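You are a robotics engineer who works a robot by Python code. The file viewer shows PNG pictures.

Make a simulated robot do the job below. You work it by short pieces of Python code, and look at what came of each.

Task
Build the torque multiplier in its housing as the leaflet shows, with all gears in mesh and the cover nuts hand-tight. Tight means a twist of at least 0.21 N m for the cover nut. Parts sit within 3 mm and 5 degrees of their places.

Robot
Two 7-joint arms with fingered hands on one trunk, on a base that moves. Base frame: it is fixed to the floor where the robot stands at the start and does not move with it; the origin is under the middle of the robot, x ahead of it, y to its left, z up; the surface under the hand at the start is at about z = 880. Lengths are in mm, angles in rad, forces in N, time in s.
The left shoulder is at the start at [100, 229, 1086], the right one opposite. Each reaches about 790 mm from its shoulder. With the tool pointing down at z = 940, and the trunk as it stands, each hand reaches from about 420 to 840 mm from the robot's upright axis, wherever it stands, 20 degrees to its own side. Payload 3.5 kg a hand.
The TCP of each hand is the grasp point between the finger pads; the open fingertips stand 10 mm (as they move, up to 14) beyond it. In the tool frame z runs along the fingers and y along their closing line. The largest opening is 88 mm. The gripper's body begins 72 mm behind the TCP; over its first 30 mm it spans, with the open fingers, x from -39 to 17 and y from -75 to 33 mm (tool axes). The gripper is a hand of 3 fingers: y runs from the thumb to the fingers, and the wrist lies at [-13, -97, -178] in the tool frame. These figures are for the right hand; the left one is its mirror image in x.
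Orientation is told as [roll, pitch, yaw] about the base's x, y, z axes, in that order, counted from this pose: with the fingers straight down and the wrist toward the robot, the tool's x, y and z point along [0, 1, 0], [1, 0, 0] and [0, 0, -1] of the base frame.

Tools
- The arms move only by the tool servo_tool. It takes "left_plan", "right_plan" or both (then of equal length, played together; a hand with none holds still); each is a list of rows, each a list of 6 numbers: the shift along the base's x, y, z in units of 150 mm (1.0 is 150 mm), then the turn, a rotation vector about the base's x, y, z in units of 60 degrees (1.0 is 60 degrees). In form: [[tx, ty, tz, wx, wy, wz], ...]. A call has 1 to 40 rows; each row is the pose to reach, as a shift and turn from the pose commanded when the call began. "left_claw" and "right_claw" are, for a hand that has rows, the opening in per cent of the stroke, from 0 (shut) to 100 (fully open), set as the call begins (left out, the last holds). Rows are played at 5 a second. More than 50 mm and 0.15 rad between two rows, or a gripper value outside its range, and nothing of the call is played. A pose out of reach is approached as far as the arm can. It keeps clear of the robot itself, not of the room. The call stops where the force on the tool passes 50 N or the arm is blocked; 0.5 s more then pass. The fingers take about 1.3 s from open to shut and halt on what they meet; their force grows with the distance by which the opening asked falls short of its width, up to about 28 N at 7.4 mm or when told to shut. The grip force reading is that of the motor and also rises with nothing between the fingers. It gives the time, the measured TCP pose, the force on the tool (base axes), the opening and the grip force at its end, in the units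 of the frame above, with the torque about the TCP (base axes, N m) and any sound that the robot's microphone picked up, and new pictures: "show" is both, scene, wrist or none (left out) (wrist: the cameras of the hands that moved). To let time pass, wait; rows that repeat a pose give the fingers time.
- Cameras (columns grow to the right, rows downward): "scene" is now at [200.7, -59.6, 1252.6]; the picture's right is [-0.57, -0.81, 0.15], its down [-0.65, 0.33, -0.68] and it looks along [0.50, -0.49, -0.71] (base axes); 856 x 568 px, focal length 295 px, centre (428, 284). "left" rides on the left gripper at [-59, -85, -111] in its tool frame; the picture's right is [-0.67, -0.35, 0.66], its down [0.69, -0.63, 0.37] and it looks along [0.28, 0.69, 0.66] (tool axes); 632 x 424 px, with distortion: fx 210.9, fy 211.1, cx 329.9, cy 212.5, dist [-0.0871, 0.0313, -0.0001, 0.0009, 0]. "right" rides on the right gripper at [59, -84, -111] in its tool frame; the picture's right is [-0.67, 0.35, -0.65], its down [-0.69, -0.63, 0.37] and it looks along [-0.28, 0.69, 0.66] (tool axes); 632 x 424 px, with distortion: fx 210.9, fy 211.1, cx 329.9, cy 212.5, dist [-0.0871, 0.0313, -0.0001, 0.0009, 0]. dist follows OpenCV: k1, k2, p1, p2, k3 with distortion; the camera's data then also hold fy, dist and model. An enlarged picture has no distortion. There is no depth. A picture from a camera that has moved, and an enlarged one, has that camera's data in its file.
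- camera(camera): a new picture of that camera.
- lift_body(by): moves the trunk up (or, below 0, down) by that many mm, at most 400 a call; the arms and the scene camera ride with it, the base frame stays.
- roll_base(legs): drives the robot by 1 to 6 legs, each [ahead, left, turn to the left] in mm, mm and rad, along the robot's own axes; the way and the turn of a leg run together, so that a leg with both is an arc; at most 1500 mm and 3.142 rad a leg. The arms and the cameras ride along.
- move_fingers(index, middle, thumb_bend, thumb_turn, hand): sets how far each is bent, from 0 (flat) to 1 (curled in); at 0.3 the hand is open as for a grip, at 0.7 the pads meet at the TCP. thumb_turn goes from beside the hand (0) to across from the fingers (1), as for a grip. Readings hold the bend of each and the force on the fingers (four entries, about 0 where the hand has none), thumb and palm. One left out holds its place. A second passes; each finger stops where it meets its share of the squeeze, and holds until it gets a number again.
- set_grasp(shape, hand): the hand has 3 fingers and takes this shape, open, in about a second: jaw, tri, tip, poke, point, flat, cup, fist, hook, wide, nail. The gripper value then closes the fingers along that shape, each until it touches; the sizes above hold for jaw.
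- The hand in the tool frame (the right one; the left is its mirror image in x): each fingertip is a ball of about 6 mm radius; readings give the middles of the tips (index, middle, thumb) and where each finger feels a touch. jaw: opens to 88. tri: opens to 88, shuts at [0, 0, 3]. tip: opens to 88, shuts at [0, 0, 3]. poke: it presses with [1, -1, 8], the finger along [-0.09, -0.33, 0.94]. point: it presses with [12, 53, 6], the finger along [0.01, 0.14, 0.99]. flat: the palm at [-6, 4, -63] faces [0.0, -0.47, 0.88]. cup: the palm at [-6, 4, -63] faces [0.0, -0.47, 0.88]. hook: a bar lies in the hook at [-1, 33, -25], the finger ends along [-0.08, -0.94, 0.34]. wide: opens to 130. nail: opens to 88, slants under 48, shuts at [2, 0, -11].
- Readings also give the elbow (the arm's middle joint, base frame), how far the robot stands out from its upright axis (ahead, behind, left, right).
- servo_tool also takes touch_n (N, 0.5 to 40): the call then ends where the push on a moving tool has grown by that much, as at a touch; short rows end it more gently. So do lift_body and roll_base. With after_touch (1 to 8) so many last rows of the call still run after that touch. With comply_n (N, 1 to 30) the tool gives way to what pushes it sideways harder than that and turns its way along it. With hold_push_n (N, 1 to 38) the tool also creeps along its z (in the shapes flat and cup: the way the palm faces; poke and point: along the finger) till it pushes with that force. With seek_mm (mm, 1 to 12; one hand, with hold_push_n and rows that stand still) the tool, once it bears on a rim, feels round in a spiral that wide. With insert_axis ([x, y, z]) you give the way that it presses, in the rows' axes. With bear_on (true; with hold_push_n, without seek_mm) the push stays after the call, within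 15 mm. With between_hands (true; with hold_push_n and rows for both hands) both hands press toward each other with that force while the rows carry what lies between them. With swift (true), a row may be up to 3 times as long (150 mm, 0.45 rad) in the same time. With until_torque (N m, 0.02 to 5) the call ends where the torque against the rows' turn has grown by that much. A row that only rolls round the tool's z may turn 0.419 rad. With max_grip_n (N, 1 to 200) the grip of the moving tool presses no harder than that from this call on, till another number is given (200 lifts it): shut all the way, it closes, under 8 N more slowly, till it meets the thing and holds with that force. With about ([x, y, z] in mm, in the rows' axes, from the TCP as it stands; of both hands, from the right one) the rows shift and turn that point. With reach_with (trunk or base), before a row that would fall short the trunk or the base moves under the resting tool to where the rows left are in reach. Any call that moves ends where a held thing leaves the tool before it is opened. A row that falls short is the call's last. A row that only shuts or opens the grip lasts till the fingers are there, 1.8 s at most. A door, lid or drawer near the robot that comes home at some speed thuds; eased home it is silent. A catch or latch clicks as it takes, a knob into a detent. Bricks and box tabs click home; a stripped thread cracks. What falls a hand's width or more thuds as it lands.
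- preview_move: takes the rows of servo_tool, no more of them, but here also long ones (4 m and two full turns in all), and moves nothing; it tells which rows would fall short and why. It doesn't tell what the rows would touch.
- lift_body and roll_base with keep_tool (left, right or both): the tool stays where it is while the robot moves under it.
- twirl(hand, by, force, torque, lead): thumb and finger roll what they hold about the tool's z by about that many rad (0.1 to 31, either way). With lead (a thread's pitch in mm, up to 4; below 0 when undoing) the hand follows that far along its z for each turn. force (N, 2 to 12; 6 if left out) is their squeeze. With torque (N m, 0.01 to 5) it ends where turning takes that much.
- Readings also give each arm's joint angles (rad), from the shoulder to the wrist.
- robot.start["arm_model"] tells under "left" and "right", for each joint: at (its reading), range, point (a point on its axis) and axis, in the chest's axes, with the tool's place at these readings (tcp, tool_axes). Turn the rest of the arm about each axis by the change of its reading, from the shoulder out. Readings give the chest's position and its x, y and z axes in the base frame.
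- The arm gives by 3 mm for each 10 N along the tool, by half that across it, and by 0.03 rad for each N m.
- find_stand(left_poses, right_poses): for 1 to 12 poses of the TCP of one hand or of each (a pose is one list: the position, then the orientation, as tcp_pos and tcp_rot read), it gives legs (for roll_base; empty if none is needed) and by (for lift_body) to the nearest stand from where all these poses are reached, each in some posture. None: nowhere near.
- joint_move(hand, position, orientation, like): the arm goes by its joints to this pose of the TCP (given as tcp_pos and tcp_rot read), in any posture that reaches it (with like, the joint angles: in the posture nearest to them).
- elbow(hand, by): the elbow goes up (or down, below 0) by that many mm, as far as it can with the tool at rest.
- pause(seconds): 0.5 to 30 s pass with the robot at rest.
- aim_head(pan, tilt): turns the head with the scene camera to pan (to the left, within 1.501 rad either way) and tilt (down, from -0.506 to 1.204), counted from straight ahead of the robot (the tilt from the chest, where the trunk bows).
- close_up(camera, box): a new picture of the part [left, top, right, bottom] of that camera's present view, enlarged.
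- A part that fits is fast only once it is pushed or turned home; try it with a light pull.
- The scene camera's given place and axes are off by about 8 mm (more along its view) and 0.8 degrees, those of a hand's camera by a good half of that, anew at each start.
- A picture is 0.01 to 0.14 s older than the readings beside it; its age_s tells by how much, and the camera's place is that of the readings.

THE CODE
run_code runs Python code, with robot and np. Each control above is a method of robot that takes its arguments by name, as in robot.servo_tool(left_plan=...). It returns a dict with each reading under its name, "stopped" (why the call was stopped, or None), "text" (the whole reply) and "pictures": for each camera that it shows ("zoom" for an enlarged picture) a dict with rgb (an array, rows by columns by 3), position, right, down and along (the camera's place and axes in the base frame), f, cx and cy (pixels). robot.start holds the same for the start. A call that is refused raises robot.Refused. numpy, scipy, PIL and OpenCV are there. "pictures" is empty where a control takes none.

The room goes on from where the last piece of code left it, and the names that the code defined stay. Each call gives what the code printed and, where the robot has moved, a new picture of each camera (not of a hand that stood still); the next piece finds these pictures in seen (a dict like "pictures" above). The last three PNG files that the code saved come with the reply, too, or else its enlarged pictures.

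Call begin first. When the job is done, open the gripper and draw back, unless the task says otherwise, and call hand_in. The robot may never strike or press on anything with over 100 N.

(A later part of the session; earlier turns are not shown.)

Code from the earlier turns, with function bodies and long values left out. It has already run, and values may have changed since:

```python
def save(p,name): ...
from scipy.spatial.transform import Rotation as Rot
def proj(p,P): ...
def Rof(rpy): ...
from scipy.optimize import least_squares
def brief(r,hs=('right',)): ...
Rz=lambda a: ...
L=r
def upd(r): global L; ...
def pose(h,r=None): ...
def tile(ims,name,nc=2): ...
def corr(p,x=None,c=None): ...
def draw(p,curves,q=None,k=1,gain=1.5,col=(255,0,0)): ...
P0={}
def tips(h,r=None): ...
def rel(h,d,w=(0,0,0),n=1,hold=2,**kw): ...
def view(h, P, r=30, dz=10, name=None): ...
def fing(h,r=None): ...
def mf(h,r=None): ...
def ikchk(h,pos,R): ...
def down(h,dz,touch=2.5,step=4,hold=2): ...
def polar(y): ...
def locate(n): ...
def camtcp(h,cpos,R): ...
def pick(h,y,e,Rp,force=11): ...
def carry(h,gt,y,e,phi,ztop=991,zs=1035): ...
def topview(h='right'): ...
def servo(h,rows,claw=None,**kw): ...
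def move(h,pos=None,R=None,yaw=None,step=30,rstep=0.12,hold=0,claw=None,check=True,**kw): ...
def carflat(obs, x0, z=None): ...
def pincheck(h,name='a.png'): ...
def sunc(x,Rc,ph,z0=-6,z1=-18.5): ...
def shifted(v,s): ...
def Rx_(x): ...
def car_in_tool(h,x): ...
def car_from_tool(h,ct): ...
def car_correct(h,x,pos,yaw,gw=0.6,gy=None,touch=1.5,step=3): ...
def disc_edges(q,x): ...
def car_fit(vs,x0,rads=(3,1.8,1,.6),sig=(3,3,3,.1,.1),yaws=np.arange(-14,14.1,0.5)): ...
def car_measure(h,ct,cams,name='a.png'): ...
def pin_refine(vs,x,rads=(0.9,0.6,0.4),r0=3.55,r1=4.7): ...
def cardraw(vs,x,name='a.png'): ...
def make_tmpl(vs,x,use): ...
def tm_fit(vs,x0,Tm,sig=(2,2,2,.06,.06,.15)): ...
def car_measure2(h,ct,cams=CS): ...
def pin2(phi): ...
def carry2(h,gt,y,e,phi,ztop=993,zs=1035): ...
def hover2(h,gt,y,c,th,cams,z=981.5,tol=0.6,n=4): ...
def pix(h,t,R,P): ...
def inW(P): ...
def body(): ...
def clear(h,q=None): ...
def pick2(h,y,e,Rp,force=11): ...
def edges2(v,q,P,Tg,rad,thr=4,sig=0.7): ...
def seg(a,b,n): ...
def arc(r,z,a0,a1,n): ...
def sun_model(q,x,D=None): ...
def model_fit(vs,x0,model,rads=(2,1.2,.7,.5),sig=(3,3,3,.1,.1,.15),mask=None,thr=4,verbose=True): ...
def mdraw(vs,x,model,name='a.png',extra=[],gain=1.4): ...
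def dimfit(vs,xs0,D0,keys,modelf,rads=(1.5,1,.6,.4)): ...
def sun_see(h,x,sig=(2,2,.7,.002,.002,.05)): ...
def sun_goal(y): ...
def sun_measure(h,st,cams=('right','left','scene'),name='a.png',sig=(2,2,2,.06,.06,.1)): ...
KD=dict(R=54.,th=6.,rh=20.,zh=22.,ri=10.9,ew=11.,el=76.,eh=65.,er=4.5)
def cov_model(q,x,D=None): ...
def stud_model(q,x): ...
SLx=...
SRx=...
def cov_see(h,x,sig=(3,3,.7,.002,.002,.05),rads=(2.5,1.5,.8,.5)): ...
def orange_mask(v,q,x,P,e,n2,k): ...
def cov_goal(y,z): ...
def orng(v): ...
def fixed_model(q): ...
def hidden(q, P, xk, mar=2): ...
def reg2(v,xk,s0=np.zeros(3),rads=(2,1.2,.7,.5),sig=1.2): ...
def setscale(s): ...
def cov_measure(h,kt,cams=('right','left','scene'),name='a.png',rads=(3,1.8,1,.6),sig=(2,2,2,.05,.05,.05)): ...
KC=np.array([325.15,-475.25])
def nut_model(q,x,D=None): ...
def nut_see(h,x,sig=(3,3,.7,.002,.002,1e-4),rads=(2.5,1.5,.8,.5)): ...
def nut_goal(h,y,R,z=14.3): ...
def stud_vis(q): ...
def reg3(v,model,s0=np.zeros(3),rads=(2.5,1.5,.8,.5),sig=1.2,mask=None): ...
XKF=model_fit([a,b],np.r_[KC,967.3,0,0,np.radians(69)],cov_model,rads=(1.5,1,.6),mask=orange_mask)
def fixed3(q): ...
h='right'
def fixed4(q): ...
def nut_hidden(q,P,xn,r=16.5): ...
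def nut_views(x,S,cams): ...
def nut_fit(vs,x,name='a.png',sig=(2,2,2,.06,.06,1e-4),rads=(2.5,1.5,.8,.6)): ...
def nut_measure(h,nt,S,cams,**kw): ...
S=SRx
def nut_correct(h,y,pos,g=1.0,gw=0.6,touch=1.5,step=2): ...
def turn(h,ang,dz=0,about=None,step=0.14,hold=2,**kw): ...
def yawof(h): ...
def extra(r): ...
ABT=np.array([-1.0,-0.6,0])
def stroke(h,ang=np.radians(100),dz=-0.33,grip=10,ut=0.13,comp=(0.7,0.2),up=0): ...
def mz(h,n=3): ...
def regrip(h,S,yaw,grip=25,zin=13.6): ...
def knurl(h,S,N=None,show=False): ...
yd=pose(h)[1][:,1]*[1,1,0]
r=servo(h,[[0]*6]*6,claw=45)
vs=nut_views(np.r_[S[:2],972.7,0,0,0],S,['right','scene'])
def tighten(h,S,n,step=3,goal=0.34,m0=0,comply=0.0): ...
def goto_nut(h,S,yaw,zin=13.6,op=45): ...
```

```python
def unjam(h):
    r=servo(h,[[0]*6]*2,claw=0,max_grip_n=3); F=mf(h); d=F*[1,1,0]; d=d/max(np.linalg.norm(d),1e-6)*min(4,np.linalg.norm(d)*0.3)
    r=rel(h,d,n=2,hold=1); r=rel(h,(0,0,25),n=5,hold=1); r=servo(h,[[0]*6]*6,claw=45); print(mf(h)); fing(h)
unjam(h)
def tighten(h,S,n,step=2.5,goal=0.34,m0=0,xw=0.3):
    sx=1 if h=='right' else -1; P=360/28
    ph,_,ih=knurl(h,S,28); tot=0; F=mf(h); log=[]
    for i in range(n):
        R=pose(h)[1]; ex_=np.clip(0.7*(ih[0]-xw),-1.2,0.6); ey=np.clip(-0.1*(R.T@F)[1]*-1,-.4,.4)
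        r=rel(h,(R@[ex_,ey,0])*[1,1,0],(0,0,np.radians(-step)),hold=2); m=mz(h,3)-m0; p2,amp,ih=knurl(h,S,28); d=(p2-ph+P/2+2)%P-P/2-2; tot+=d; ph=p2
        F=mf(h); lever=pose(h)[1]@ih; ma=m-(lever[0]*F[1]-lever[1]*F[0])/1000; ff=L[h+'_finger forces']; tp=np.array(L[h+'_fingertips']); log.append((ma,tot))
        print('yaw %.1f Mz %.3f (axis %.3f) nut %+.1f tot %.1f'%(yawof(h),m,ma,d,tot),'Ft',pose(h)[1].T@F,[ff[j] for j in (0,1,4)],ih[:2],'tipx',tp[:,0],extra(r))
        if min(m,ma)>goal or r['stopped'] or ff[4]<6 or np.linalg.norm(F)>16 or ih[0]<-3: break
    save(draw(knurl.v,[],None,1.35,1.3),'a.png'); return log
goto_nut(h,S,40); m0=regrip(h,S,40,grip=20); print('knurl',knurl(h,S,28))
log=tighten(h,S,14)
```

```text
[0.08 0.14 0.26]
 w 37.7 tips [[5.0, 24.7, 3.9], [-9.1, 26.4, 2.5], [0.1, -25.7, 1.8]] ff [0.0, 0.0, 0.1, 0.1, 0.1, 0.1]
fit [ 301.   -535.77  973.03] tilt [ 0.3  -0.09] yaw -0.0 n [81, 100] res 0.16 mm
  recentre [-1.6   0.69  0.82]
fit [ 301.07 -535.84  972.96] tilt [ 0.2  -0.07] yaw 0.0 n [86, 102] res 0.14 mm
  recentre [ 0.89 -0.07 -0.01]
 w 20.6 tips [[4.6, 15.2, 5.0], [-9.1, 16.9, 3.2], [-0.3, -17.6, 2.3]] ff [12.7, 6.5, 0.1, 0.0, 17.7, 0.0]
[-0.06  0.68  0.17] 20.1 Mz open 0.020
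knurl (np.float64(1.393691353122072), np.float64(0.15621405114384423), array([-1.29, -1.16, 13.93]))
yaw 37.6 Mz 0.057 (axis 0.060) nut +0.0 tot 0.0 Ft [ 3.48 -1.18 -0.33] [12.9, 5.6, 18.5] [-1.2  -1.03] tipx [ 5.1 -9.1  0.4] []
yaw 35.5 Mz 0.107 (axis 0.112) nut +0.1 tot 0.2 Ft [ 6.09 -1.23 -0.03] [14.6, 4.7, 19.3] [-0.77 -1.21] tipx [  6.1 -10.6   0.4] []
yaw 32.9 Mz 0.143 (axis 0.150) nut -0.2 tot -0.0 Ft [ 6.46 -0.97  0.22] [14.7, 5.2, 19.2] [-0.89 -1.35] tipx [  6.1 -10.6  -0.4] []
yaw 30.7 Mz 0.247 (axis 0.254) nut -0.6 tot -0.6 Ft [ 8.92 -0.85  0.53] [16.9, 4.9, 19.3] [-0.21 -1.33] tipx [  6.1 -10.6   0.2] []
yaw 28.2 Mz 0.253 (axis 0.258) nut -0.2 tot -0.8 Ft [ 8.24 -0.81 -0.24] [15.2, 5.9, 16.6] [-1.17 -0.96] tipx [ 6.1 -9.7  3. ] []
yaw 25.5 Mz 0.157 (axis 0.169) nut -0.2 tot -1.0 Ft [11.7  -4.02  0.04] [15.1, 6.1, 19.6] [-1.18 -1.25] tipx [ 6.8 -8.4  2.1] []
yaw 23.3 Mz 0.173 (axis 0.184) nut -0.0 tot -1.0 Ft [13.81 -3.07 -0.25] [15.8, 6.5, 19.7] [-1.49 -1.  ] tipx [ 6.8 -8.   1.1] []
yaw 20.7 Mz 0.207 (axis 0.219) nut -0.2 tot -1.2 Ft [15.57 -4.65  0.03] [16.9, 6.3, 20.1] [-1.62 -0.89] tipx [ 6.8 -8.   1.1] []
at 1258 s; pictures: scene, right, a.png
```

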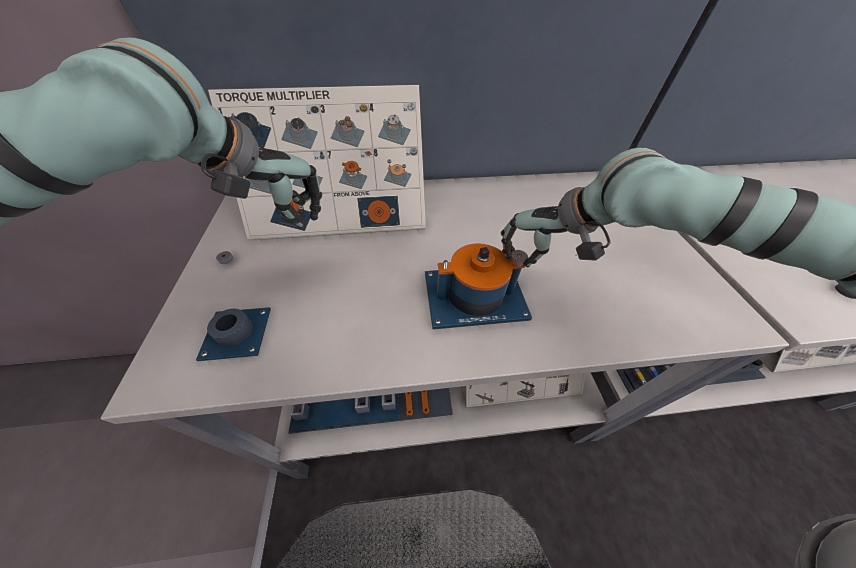

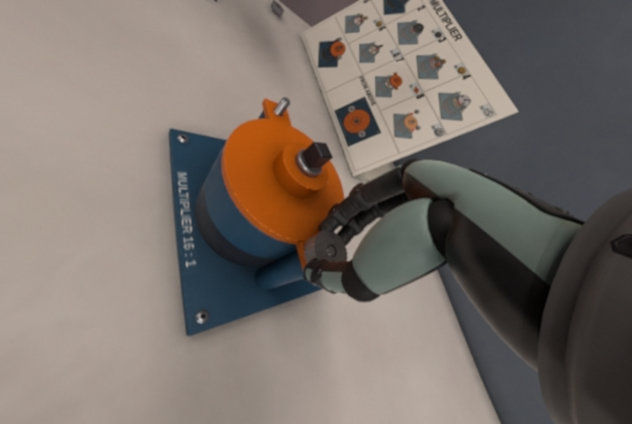

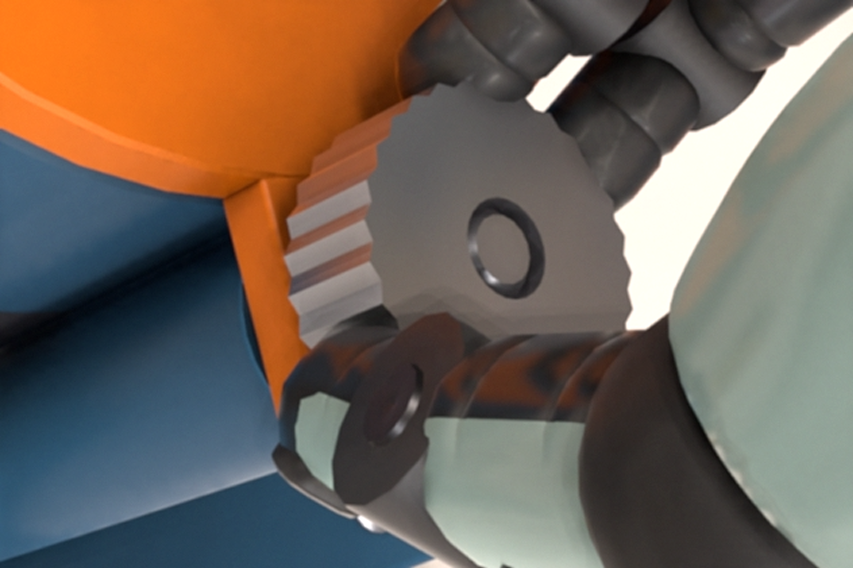

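```python
F=mf(h); r=rel(h,F*[0.3,0.3,0],n=2,hold=1); r=servo(h,[[0]*6]*5,claw=45); print(mf(h)); fing(h)
r=rel(h,(0,0,25),n=5,hold=1)
r=upd(robot.set_grasp(shape='tip',hand=h)); r=servo(h,[[0]*6]*5,claw=45); fing(h)
def centre_on_nut(h,S,tin,tol=0.6):
    for i in range(3):
        ph,amp,ih=knurl(h,S,28); d=pose(h)[1]@(ih-np.array(tin)); print('  in hand',ih,'knurl %.1f'%ph)
        if np.linalg.norm(d)<tol: break
        r=rel(h,d,hold=2,touch_n=3)
    return ph
Rn=Rz(np.radians(30))@Rof([0,np.radians(-2),0]); t=np.r_[S[:2],regrip.z]-Rn@[0.3,-.6,13.6]
r=move(h,t+[0,0,22],Rn,step=10,hold=2); ph,amp,ih=knurl(h,S,28); d=pose(h)[1]@(ih-[0.3,-.6,13.6]); print(d)
r=rel(h,(d[0],d[1],0),hold=1); r=down(h,-d[2],touch=2,step=3); assert not r['stopped']
ph0=centre_on_nut(h,S,[0.3,-.6,13.6]); save(draw(knurl.v,[tips(h)],None,1.35,1.3),'a.png')
```

```text
[-0.09  0.55  0.45]
 w 40.2 tips [[4.8, 25.5, 3.2], [-8.1, 25.8, 2.4], [0.3, -27.6, 2.3]] ff [0.0, 0.1, 0.0, 0.0, 0.1, 0.0]
 w 39.3 tips [[0.2, 25.7, 3.0], [-7.7, -3.7, -38.5], [0.0, -26.2, 2.2]] ff [0.0, 0.0, 0.0, 0.0, 0.0, 0.1]
[  0.01   0.37 -22.59]
  in hand [-0.51 -1.25 12.51] knurl 0.8
  in hand [-0.09  0.01 14.46] knurl 0.7
  in hand [-1.11 -0.   13.13] knurl 0.8
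at 1272 s; pictures: scene, right, a.png
```

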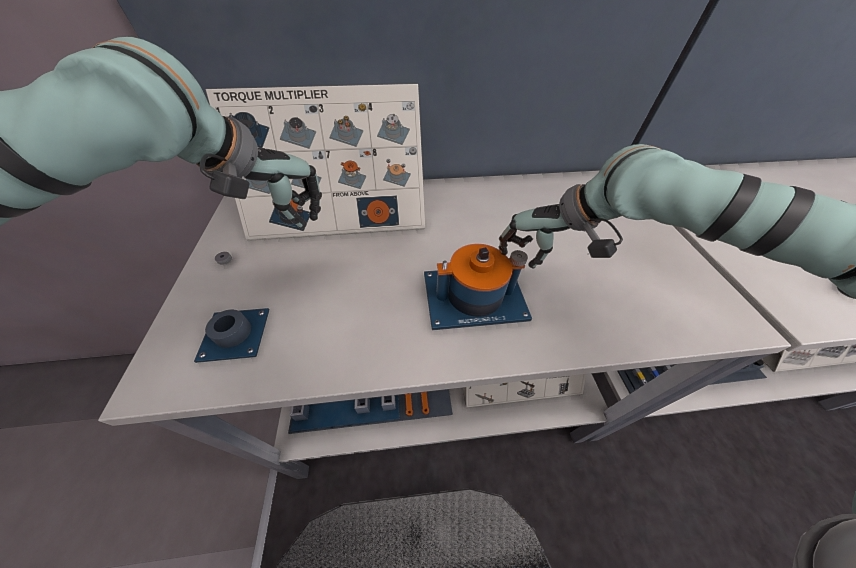

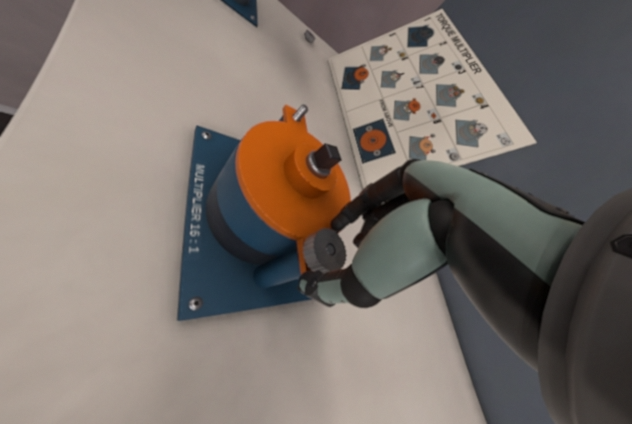

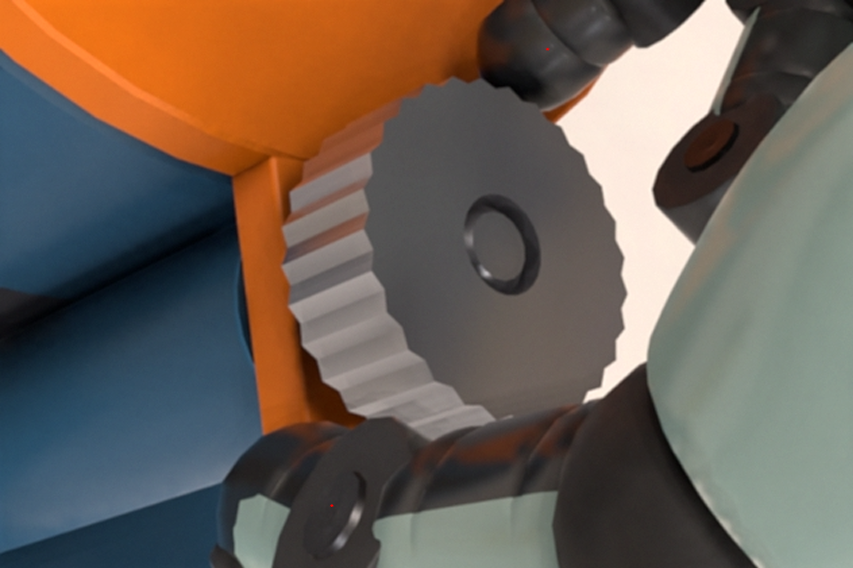

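```python
print(knurl(h,S,28),yawof(h))
r=upd(robot.twirl(hand=h,by=0.5,force=12,torque=0.34)); brief(r,(h,)); fing(h); print(yawof(h)); print([k_ for k_ in r.keys() if not k_.startswith(('left','right'))])
print(knurl(h,S,28)); save(draw(knurl.v,[tips(h)],None,1.35,1.3),'a.png')
```

```text
(np.float64(0.8829110548631679), np.float64(0.18130076820776114), array([ 0.23, -1.69, 13.52])) 29.56462222875048
t=1281 stopped=None 
 right pos [302.4, -538.0, 986.0] rot [0.001, -0.035, 0.518] F [0.1, 0.5, -0.5] M [-0.01, 0.0, 0.04] w 29.7 gf 0.1 fingers rolled: 0.541 strokes: 3
 w 29.7 tips [[7.5, 20.1, 2.7], [-8.2, -4.0, -43.3], [-7.8, -21.4, 3.2]] ff [0.1, 0.0, 0.0, 0.1, 0.0, 0.0]
29.679213787776643
['stopped', 'text', 'clock', 'trunk travel left (down, up)', 'robot x, y, heading', 'stands out', 'chest position', 'chest axes', 'head pan, tilt', 'fingers rolled', 'strokes', 'pictures']
(np.float64(0.7166742858616664), np.float64(0.192913973658954), array([ 0.82, -1.65, 13.38]))
at 1281 s; pictures: scene, right, a.png
```

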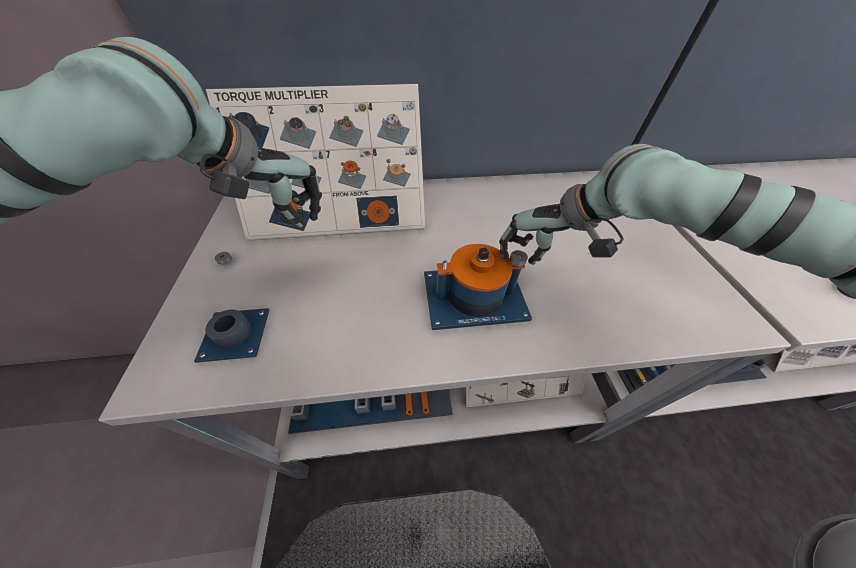

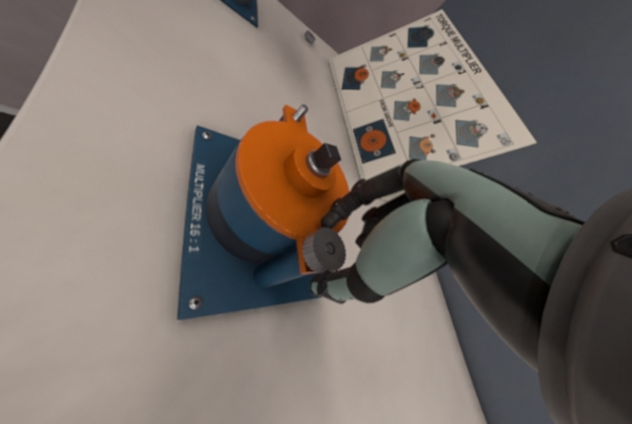

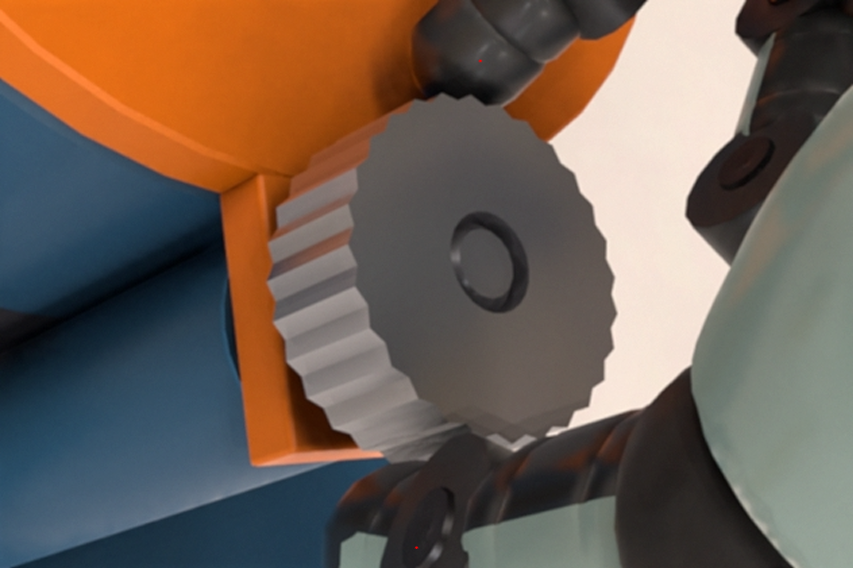

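```python
r=upd(robot.twirl(hand=h,by=2.0,force=12,torque=0.34,lead=1.25)); brief(r,(h,)); fing(h); print(yawof(h))
print(knurl(h,S,28)); save(draw(knurl.v,[tips(h)],None,1.35,1.3),'a.png')
```

```text
t=1301 stopped=None 
 right pos [297.7, -549.4, 987.1] rot [0.031, -0.005, -0.791] F [0.3, 1.0, 0.6] M [-0.02, 0.02, 0.0] w 33.9 gf 0.1 fingers rolled: 1.99 strokes: 4
 w 33.9 tips [[-0.1, 21.7, 2.8], [-6.8, -2.6, -40.2], [-1.0, -24.0, 3.1]] ff [0.1, 0.1, 0.0, 0.0, 0.0, 0.1]
-45.32096159484812
(np.float64(-1.526972263658828), np.float64(0.22034223252873733), array([11.86, -5.58, 14.85]))
at 1301 s; pictures: scene, right, a.png
```

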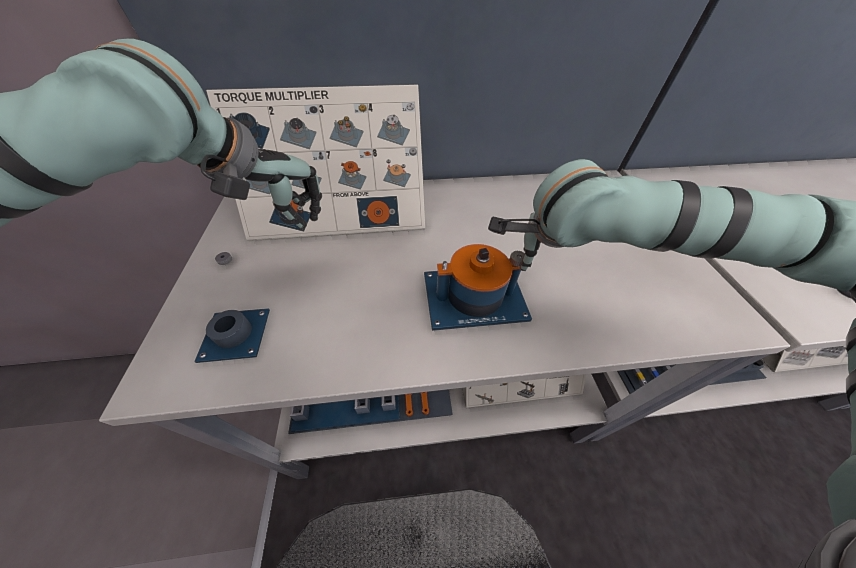

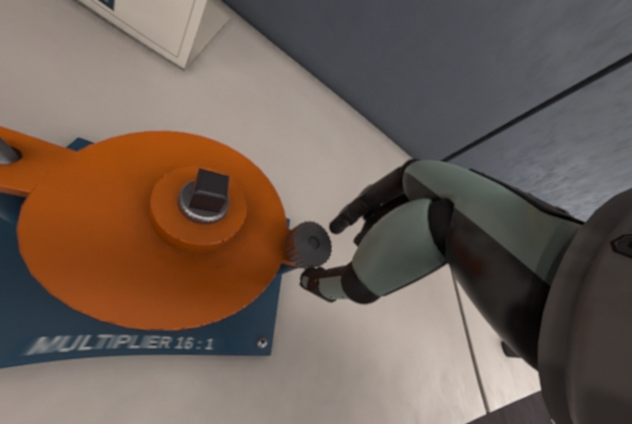

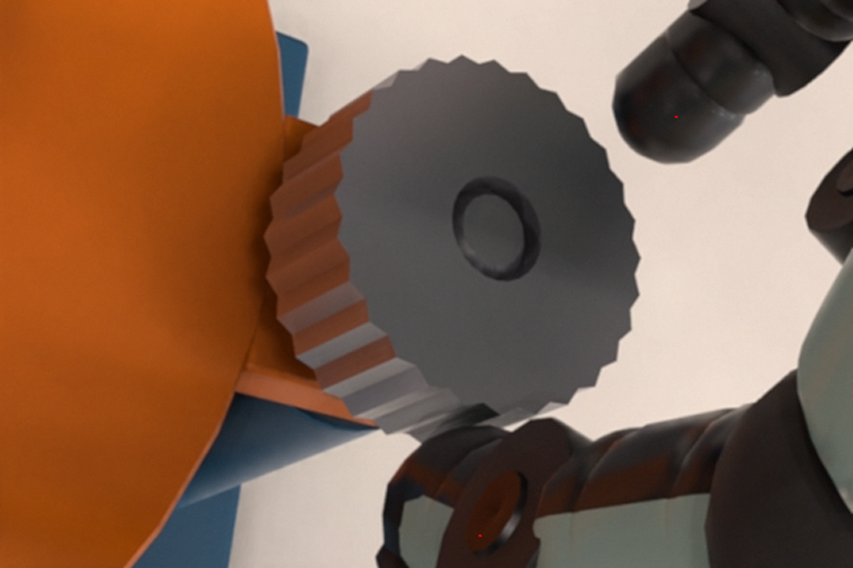

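```python
h='right'; r=servo(h,[[0]*6]*3,claw=45); r=rel(h,(0,0,50),n=6,hold=1)
Rc=Rz(np.radians(45))@Rof([0,np.radians(15),0]); t=camtcp('right',[345,-545,1160],Rc); print(t,pix('right',t,Rc,SLx[:3])); ikchk(h,t,Rc)
r=move(h,t+[0,-10,20],Rc,step=20,claw=15); r=move(h,t,Rc,step=10,hold=2); RCAM3=(t.copy(),Rc.copy())
h='left'; r=upd(robot.set_grasp(shape='jaw',hand=h)); r=servo(h,[[0]*6]*4,claw=50,max_grip_n=10)
N1=np.r_[P0['n1'][:2],880.6,0,0,0]; vsn=view('scene',N1[:3]+[0,0,10],18,12); XN1=model_fit([vsn],N1,nut_model,sig=(5,5,.3,.002,.002,1e-4),rads=(5,3,1.5,.8,.6)); print(inW(XN1[:3]))
save(draw(vsn,[XN1[:3]+nut_model(corr(vsn),XN1)[0]],None,1.5,1.3),'a.png')
for yw in (-50,-30,-10):
    ikchk(h,np.r_[XN1[:2],895],Rof([0,0,np.radians(yw)]))
```

```text
[ 424.05 -549.53 1030.96] [[200.05  93.5 ]]
ik [ 1.44  0.71 -0.71  0.99  2.07 -1.95 -0.01] 0.0 margin 0.79 elbow [ 124.16 -592.72 1145.19]
fit [651.56 -41.38 880.65] tilt [0.   0.02] yaw -0.0 n [99] res 0.08 mm
[653.6  370.54 880.65]
ik [ 0.91  0.77 -0.17  1.03  1.5  -1.46 -0.09] 0.01 margin 0.99 elbow [ 328.59  126.79 1027.67]
ik [ 0.92  0.95 -0.52  1.21  1.39 -1.22  0.45] 0.0 margin 1.18 elbow [ 326.61  162.73 1053.09]
ik [ 1.    1.02 -0.77  1.3   1.23 -1.25  1.04] 0.0 margin 1.21 elbow [ 333.48  166.65 1077.46]
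at 1312 s; pictures: scene, right, left, a.png
```

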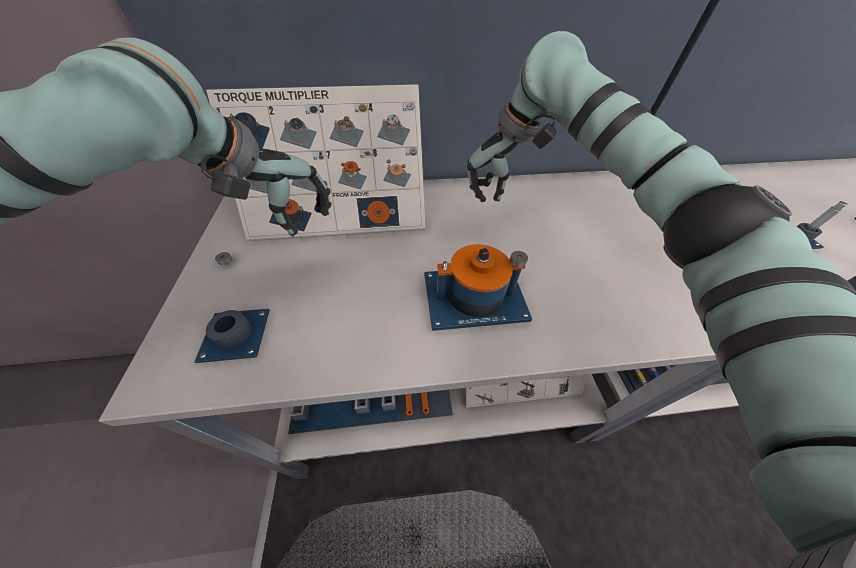

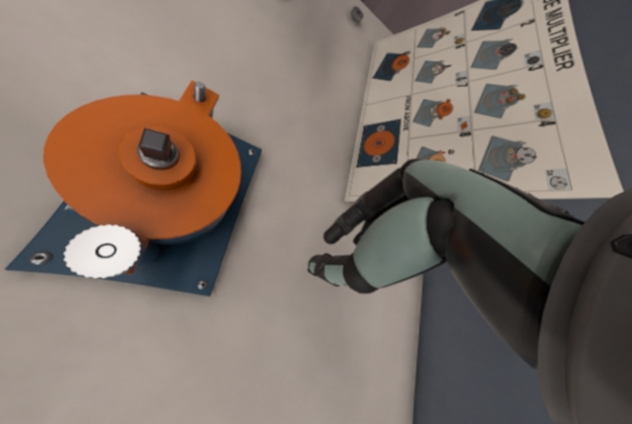

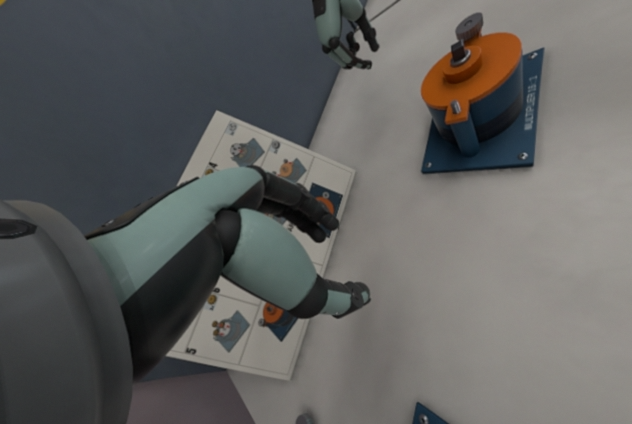

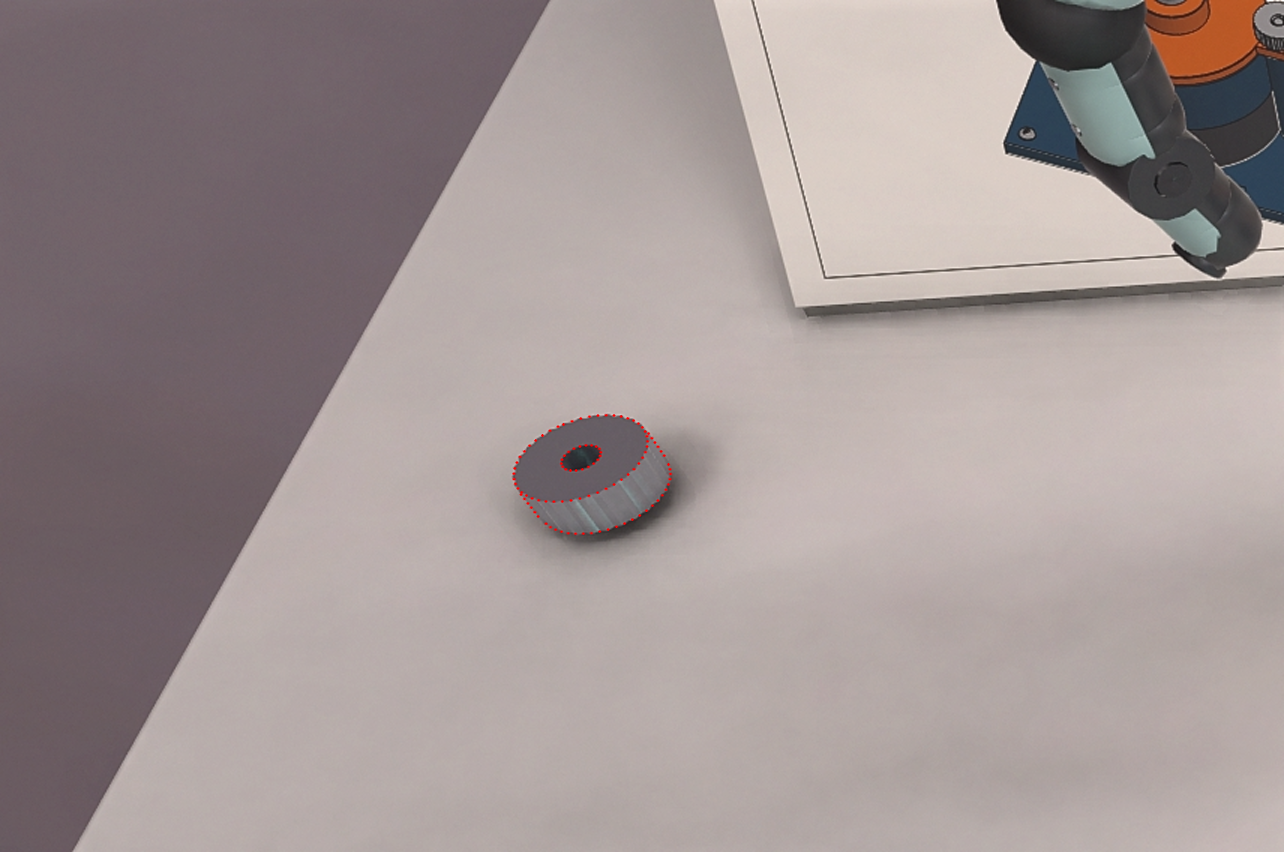

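```python
h='left'; Rn=Rz(np.radians(5))@Rof([0,np.radians(-2),0]); t=nut_goal(h,XN1,Rn)
r=move(h,t+[-10,0,130],Rn,step=25); r=move(h,t+[0,0,55],Rn,step=15,hold=1); r=down(h,28); assert not r['stopped']
y,v=nut_see(h,XN1,rads=(4,2.5,1.5,.8,.5)); d=nut_goal(h,y,Rn)-pose(h)[0]; print(d)
r=rel(h,(d[0],d[1],-4),n=2); r=down(h,-d[2]-4,touch=1.5,step=3); print(r[h+'_tcp_pos'],bool(r['stopped']),mf(h))
y,v=nut_see(h,y); d=nut_goal(h,y,Rn)-pose(h)[0]; print(d)
if np.linalg.norm(d)>0.9: r=rel(h,d); y,v=nut_see(h,y); d=nut_goal(h,y,Rn)-pose(h)[0]; print(d)
assert np.linalg.norm(d)<1.8
r=servo(h,[[0]*6]*4,claw=38,max_grip_n=10); fing(h)
r=servo(h,[[0]*6]*8,claw=0,max_grip_n=10); fing(h); print(mf(h),r[h+'_gripper_force'])
y2,v2=nut_see(h,y,sig=(2,2,.7,.03,.03,1e-4)); nt=car_in_tool(h,y2); print(nt[0])
r=rel(h,(0,0,12),n=4,hold=4); print(mf(h)); fing(h)
y,v=nut_see(h,car_from_tool(h,nt),sig=(2,2,2,.1,.1,1e-4)); nt=car_in_tool(h,y); print(nt[0],nt[1][:,2])
tile([draw(v2,[y2[:3]+nut_model(corr(v2),y2)[0]@Rx_(y2).T],None,1.35,1.3),draw(v,[y[:3]+nut_model(corr(v),y)[0]@Rx_(y).T],None,1.35,1.3)],'a.png')
```

```text
fit [653.49 -39.54 880.16] tilt [0.01 0.01] yaw 0.0 n [87] res 0.14 mm
[  3.29   0.01 -28.22]
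[653.3, -41.5, 892.9] False [-0.22  0.29 -0.05]
fit [653.08 -39.61 879.18] tilt [-0.    0.02] yaw 0.0 n [90] res 0.12 mm
[0.38 0.74 0.6 ]
fit [653.71 -39.22 879.77] tilt [0.   0.02] yaw 0.0 n [90] res 0.14 mm
[ 0.61 -0.57  0.09]
 w 34.2 tips [[-4.7, 23.3, 2.9], [9.1, 23.4, 2.9], [0.3, -22.9, 1.9]] ff [0.0, 0.0, 0.0, 0.1, 0.0, 0.1]
 w 23.6 tips [[-6.6, 18.7, 4.1], [9.5, 17.4, 2.6], [-0.4, -19.0, 2.0]] ff [4.4, 2.0, 0.0, 0.0, 6.3, 0.0]
[0.22 0.08 0.19] 6.9
fit [653.53 -39.08 879.99] tilt [0.19 0.47] yaw -0.0 n [69] res 0.10 mm
[ 0.87 -0.61 14.1 ]
[ 0.05  0.15 -0.55]
 w 23.3 tips [[-6.6, 18.7, 4.1], [9.5, 17.4, 2.6], [-0.4, -19.0, 2.0]] ff [4.4, 1.9, 0.0, 0.0, 6.4, 0.0]
fit [653.18 -40.71 893.24] tilt [1.09 0.97] yaw 0.0 n [66] res 0.11 mm
[ 0.89 -1.05 13.93] [-0.02  0.04 -1.  ]
at 1328 s; pictures: scene, left, a.png
```

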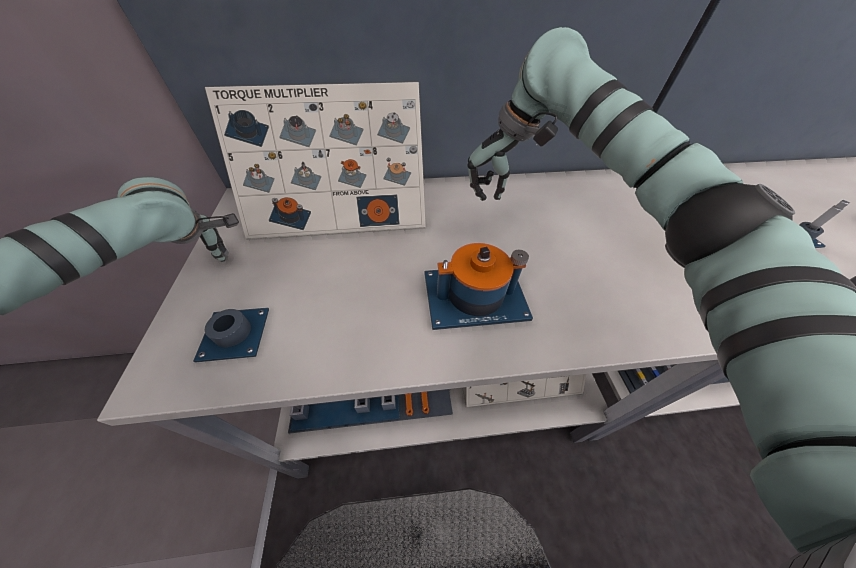

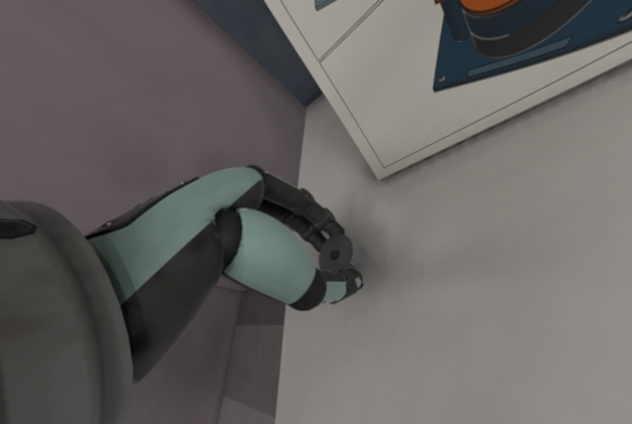

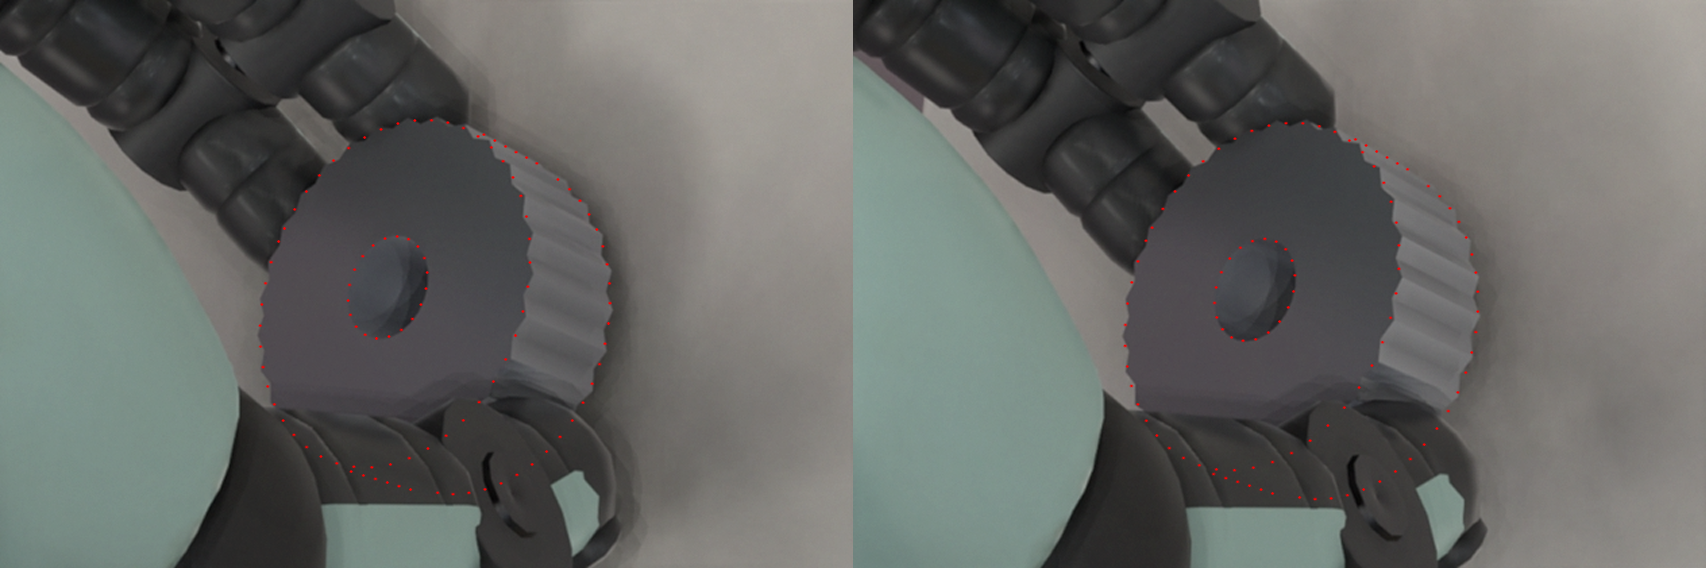

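```python
S=SLx; p=pose(h)[0]; r=move(h,[p[0]-50,p[1]+10,1055],step=14)
Rn=Rz(np.radians(-15))@Rof([0,np.radians(-2),0]); t=np.r_[S[:2],S[2]+10]-Rn@nt[0]; print(t); ikchk(h,t,Rn)
r=move(h,t+[0,0,42],Rn,step=18,rstep=0.08,hold=1); r=down(h,42); brief(r,(h,)); clear(h)
cams=['left','right','scene']
nt,y=nut_measure(h,nt,S,cams)
```

```text
[ 349.02 -415.19 1013.13]
ik [ 1.96  0.37 -1.51  1.57  1.7  -1.76  2.33] 0.01 margin 0.67 elbow [ 326.02 -104.   1243.02]
t=1340 stopped=None 
 left pos [348.5, -414.0, 1011.8] rot [-0.001, -0.034, -0.262] F [-0.7, 0.2, 0.2] M [0.03, 0.02, -0.02] w 22.7 gf 7.2 left joints allow a turn about the tool's z of: [2.793, -0.698]
 arm axis to work 220 mm, lowest z 1172 elbow [ 379.  203. 1205.] wrist [ 397.  -83. 1188.]
fit [ 347.31 -413.3   996.9 ] tilt [-1.03 -1.06] yaw -20.3 n [76, 65, 69] res 0.15 mm
  shifts (array([-1.63, -0.05,  0.34]), 23) (array([-1.06,  2.18, -0.09]), 23) (array([-1.54,  1.32,  1.51]), 111) in hand [ 0.85 -0.29 15.24] [ 0.01  0.01 -1.  ] | off [-1.39  0.88  7.73]
at 1341 s; pictures: scene, left, a.png
```

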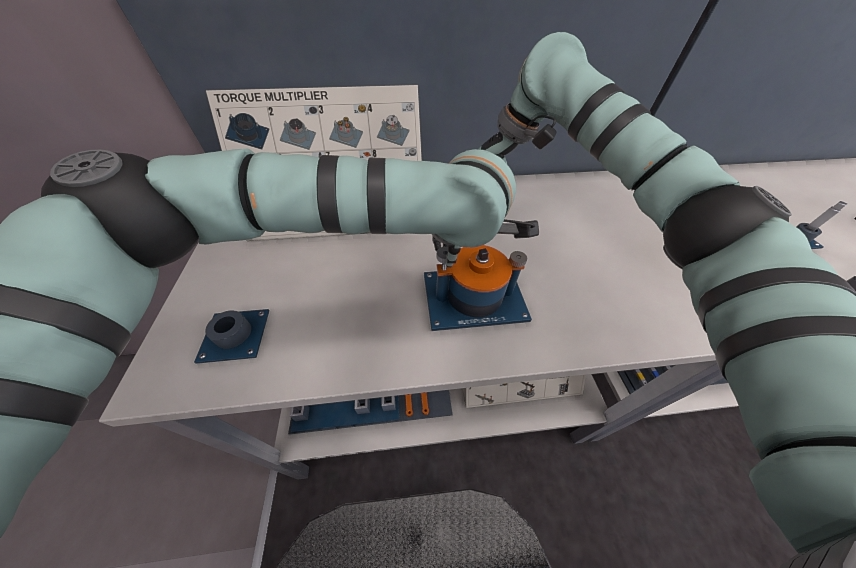

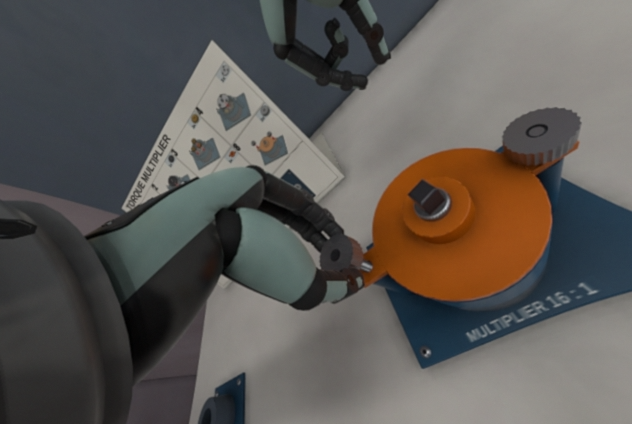

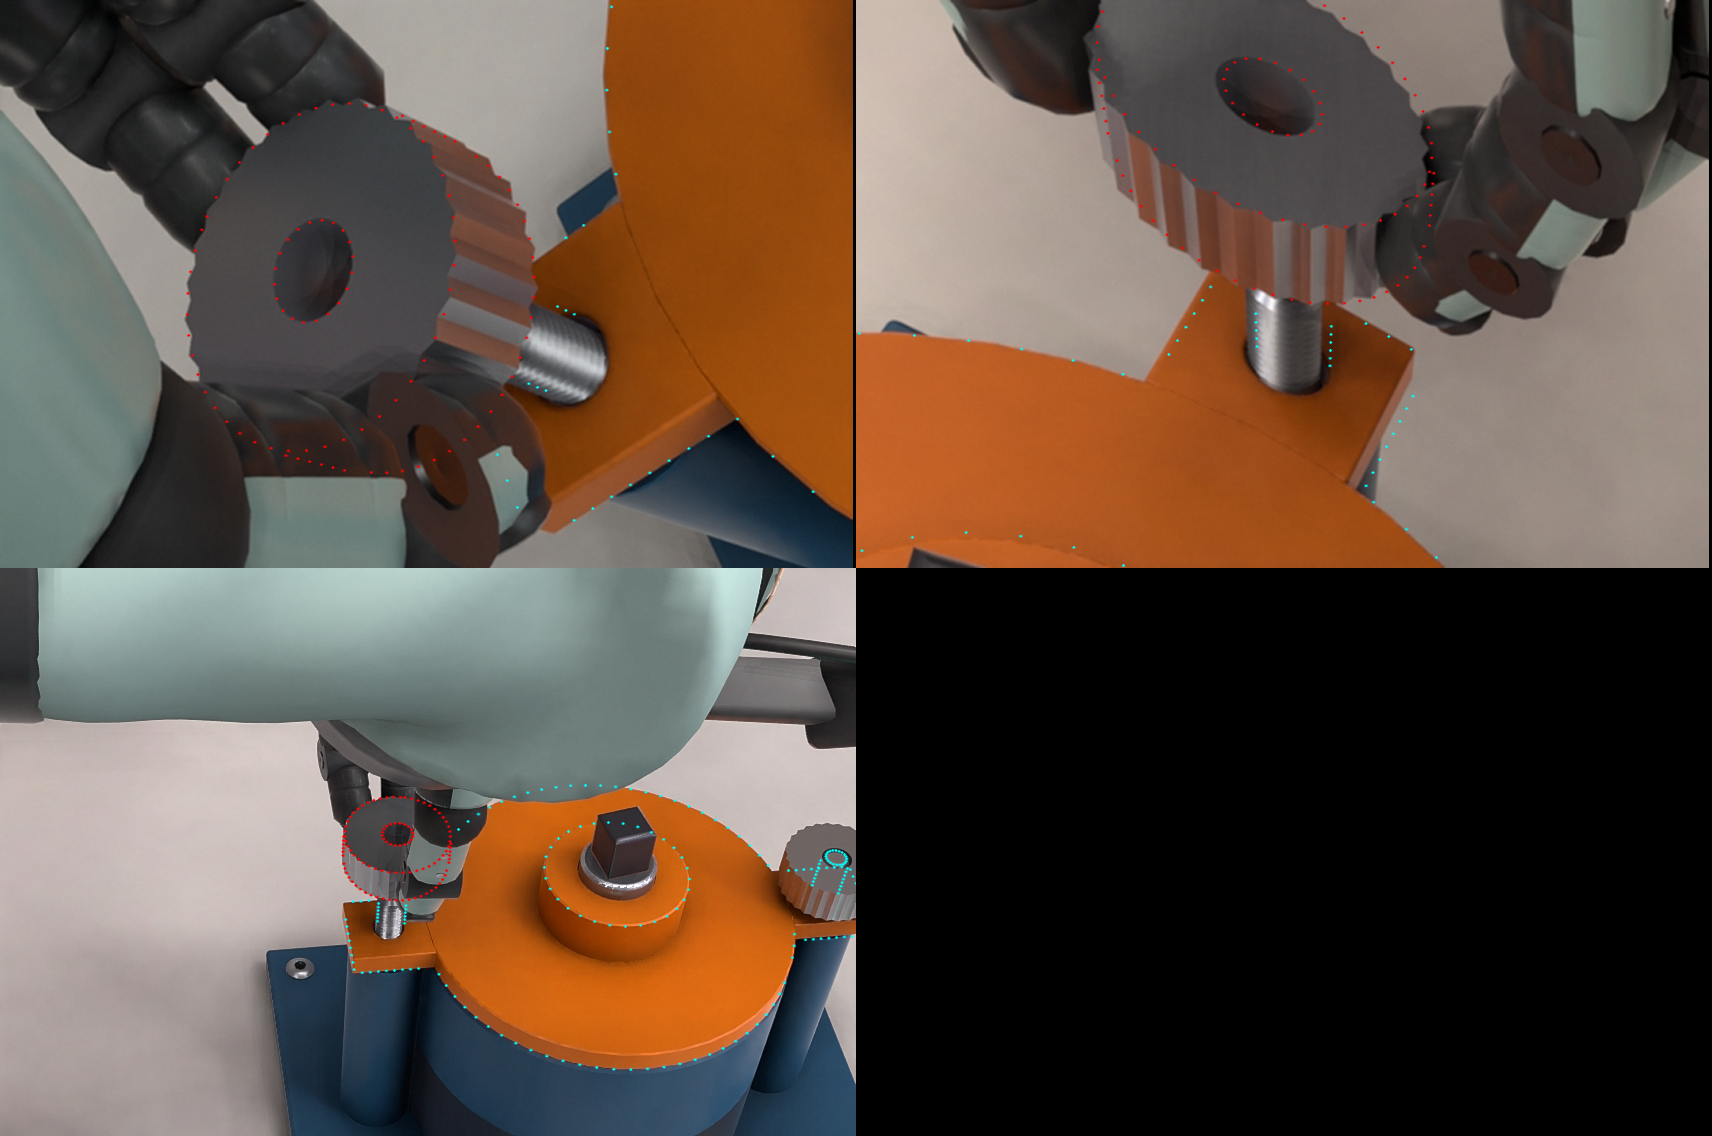

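```python
XNR=np.r_[SRx[:2],972.6,0,0,0]
def fx_parts(q,xk,xn):
    P,Tg=cov_model(q,xk); keep=~((np.abs(np.abs(P[:,0])-KD['eh'])<5)&(np.abs(P[:,1])<5))&(np.hypot(P[:,0],P[:,1])>15); P,Tg=P[keep],Tg[keep]; R=Rx_(xk)
    W_=xk[:3]+P@R.T; vis=~nut_hidden(q,W_,XNR)&~nut_hidden(q,W_,xn)
    P2,T2=stud_model(q,SLx); k_=(P2[:,2]>-15)&(P2[:,2]<-1); P2,T2=P2[k_],T2[k_]; P2=np.r_[P2,P2-[0,0,.7]]+SLx[:3]; T2=np.r_[T2,T2]; v2=~nut_hidden(q,P2,xn,r=15.3)
    P3,T3=nut_model(q,XNR); P3=P3+XNR[:3]
    return P[vis],Tg[vis],np.r_[P2[v2],P3[:48]],np.r_[T2[v2],T3[:48]],int(v2.sum())
def joint_reg(views,xn,s0,xk0,sigk=(.4,.4,.01),rads=(2,1.2,.7,.5),sigs=1.5):
    cn=list(views); s={c:np.array(s0[c],float) for c in cn}; xk=xk0.copy()
    for rad in rads:
        Ms=[]
        for c in cn:
            for v in views[c]:
                q0=corr(v); q=dict(q0,position=q0['position']+s[c]); P,Tg,P2,T2,ns=fx_parts(q,xk,xn); R=Rx_(xk)
                e,n2,ok,k=edges2(v,q,np.r_[xk[:3]+P@R.T,P2],np.r_[Tg@R.T,T2],rad); w=np.r_[np.ones(len(P)),1.5*np.ones(ns),.4*np.ones(len(P2)-ns)]*ok
                Ms.append((c,q0,P,P2,np.nan_to_num(e),np.nan_to_num(n2),k,w))
        def un(u): y=xk0.copy(); y[[0,1,5]]=u[:3]; return y,{c:u[3+3*i:6+3*i] for i,c in enumerate(cn)}
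        def f(u):
            y,ss=un(u); R=Rx_(y); o=[]
            for c,q0,P,P2,e,n2,k,w in Ms:
                r=((proj(dict(q0,position=q0['position']+ss[c]),np.r_[y[:3]+P@R.T,P2])-e)*n2).sum(1)/k/.2; c_=max(1,rad*1.5); o.append((w*np.sign(r)*np.sqrt(np.log1p((r/c_)**2))*c_)[w>0])
            return np.r_[np.concatenate(o),(u[:3]-xk0[[0,1,5]])/sigk,np.concatenate([(ss[c]-s0[c])/sigs for c in cn])]
        sol=least_squares(f,np.r_[xk[[0,1,5]],np.concatenate([s[c] for c in cn])],x_scale=[1,1,.02]+[1]*(3*len(cn)),max_nfev=20); xk,s=un(sol.x)
    print('  cover',xk[:3],'%.2f'%np.degrees(xk[5]),'shifts',s,'res %.2f'%(0.2*np.median(np.abs(sol.fun)))); return xk,s
SH={c:np.zeros(3) for c in ('left','right','scene')}
def nut_measure2(h,nt,S,cams,free=False):
    global XKF
    x=car_from_tool(h,nt); views={c:[view(c,np.r_[KC,975],66,12),view(c,np.r_[S[:2],(x[2]+17+970)/2],22,(x[2]+17-970)/2)] for c in cams}
    s0={c:(np.zeros(3) if c==h else SH[c]) for c in cams}
    xk,s=joint_reg(views,x,s0,XKF,sigk=(.4,.4,.01) if free else (.01,.01,.0002)); SH.update(s)
    if free: XKF=xk
    vs=[dict(views[c][1],position=np.array(views[c][1]['position'])+s[c]) for c in cams]; x[:3]+=s[h]
    y=nut_fit(vs,x); y0=y.copy(); y0[:3]-=s[h]; nt=car_in_tool(h,y0); print('  in hand',nt[0],nt[1][:,2],'| off',y[:3]-S[:3]); return nt,y
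nt=(np.array([0.89,-1.05,13.93]),Rot.from_rotvec([0,0,0]).as_matrix()@nt[1])
nt,y=nut_measure2(h,nt,S,cams,free=True)
```

```text
cover [ 325.75 -475.78  967.53] 69.13 shifts {'left': array([-1.11, -0.56,  0.1 ]), 'right': array([-0.07,  1.43,  0.04]), 'scene': array([-0.5 , -0.03,  0.62])} res 0.08
fit [ 347.47 -413.98  996.88] tilt [-0.95 -0.28] yaw -20.3 n [78, 82, 74] res 0.10 mm
  in hand [ 0.6  -0.59 15.01] [ 0.01  0.03 -1.  ] | off [-1.23  0.21  7.71]
at 1341 s; pictures: a.png
```

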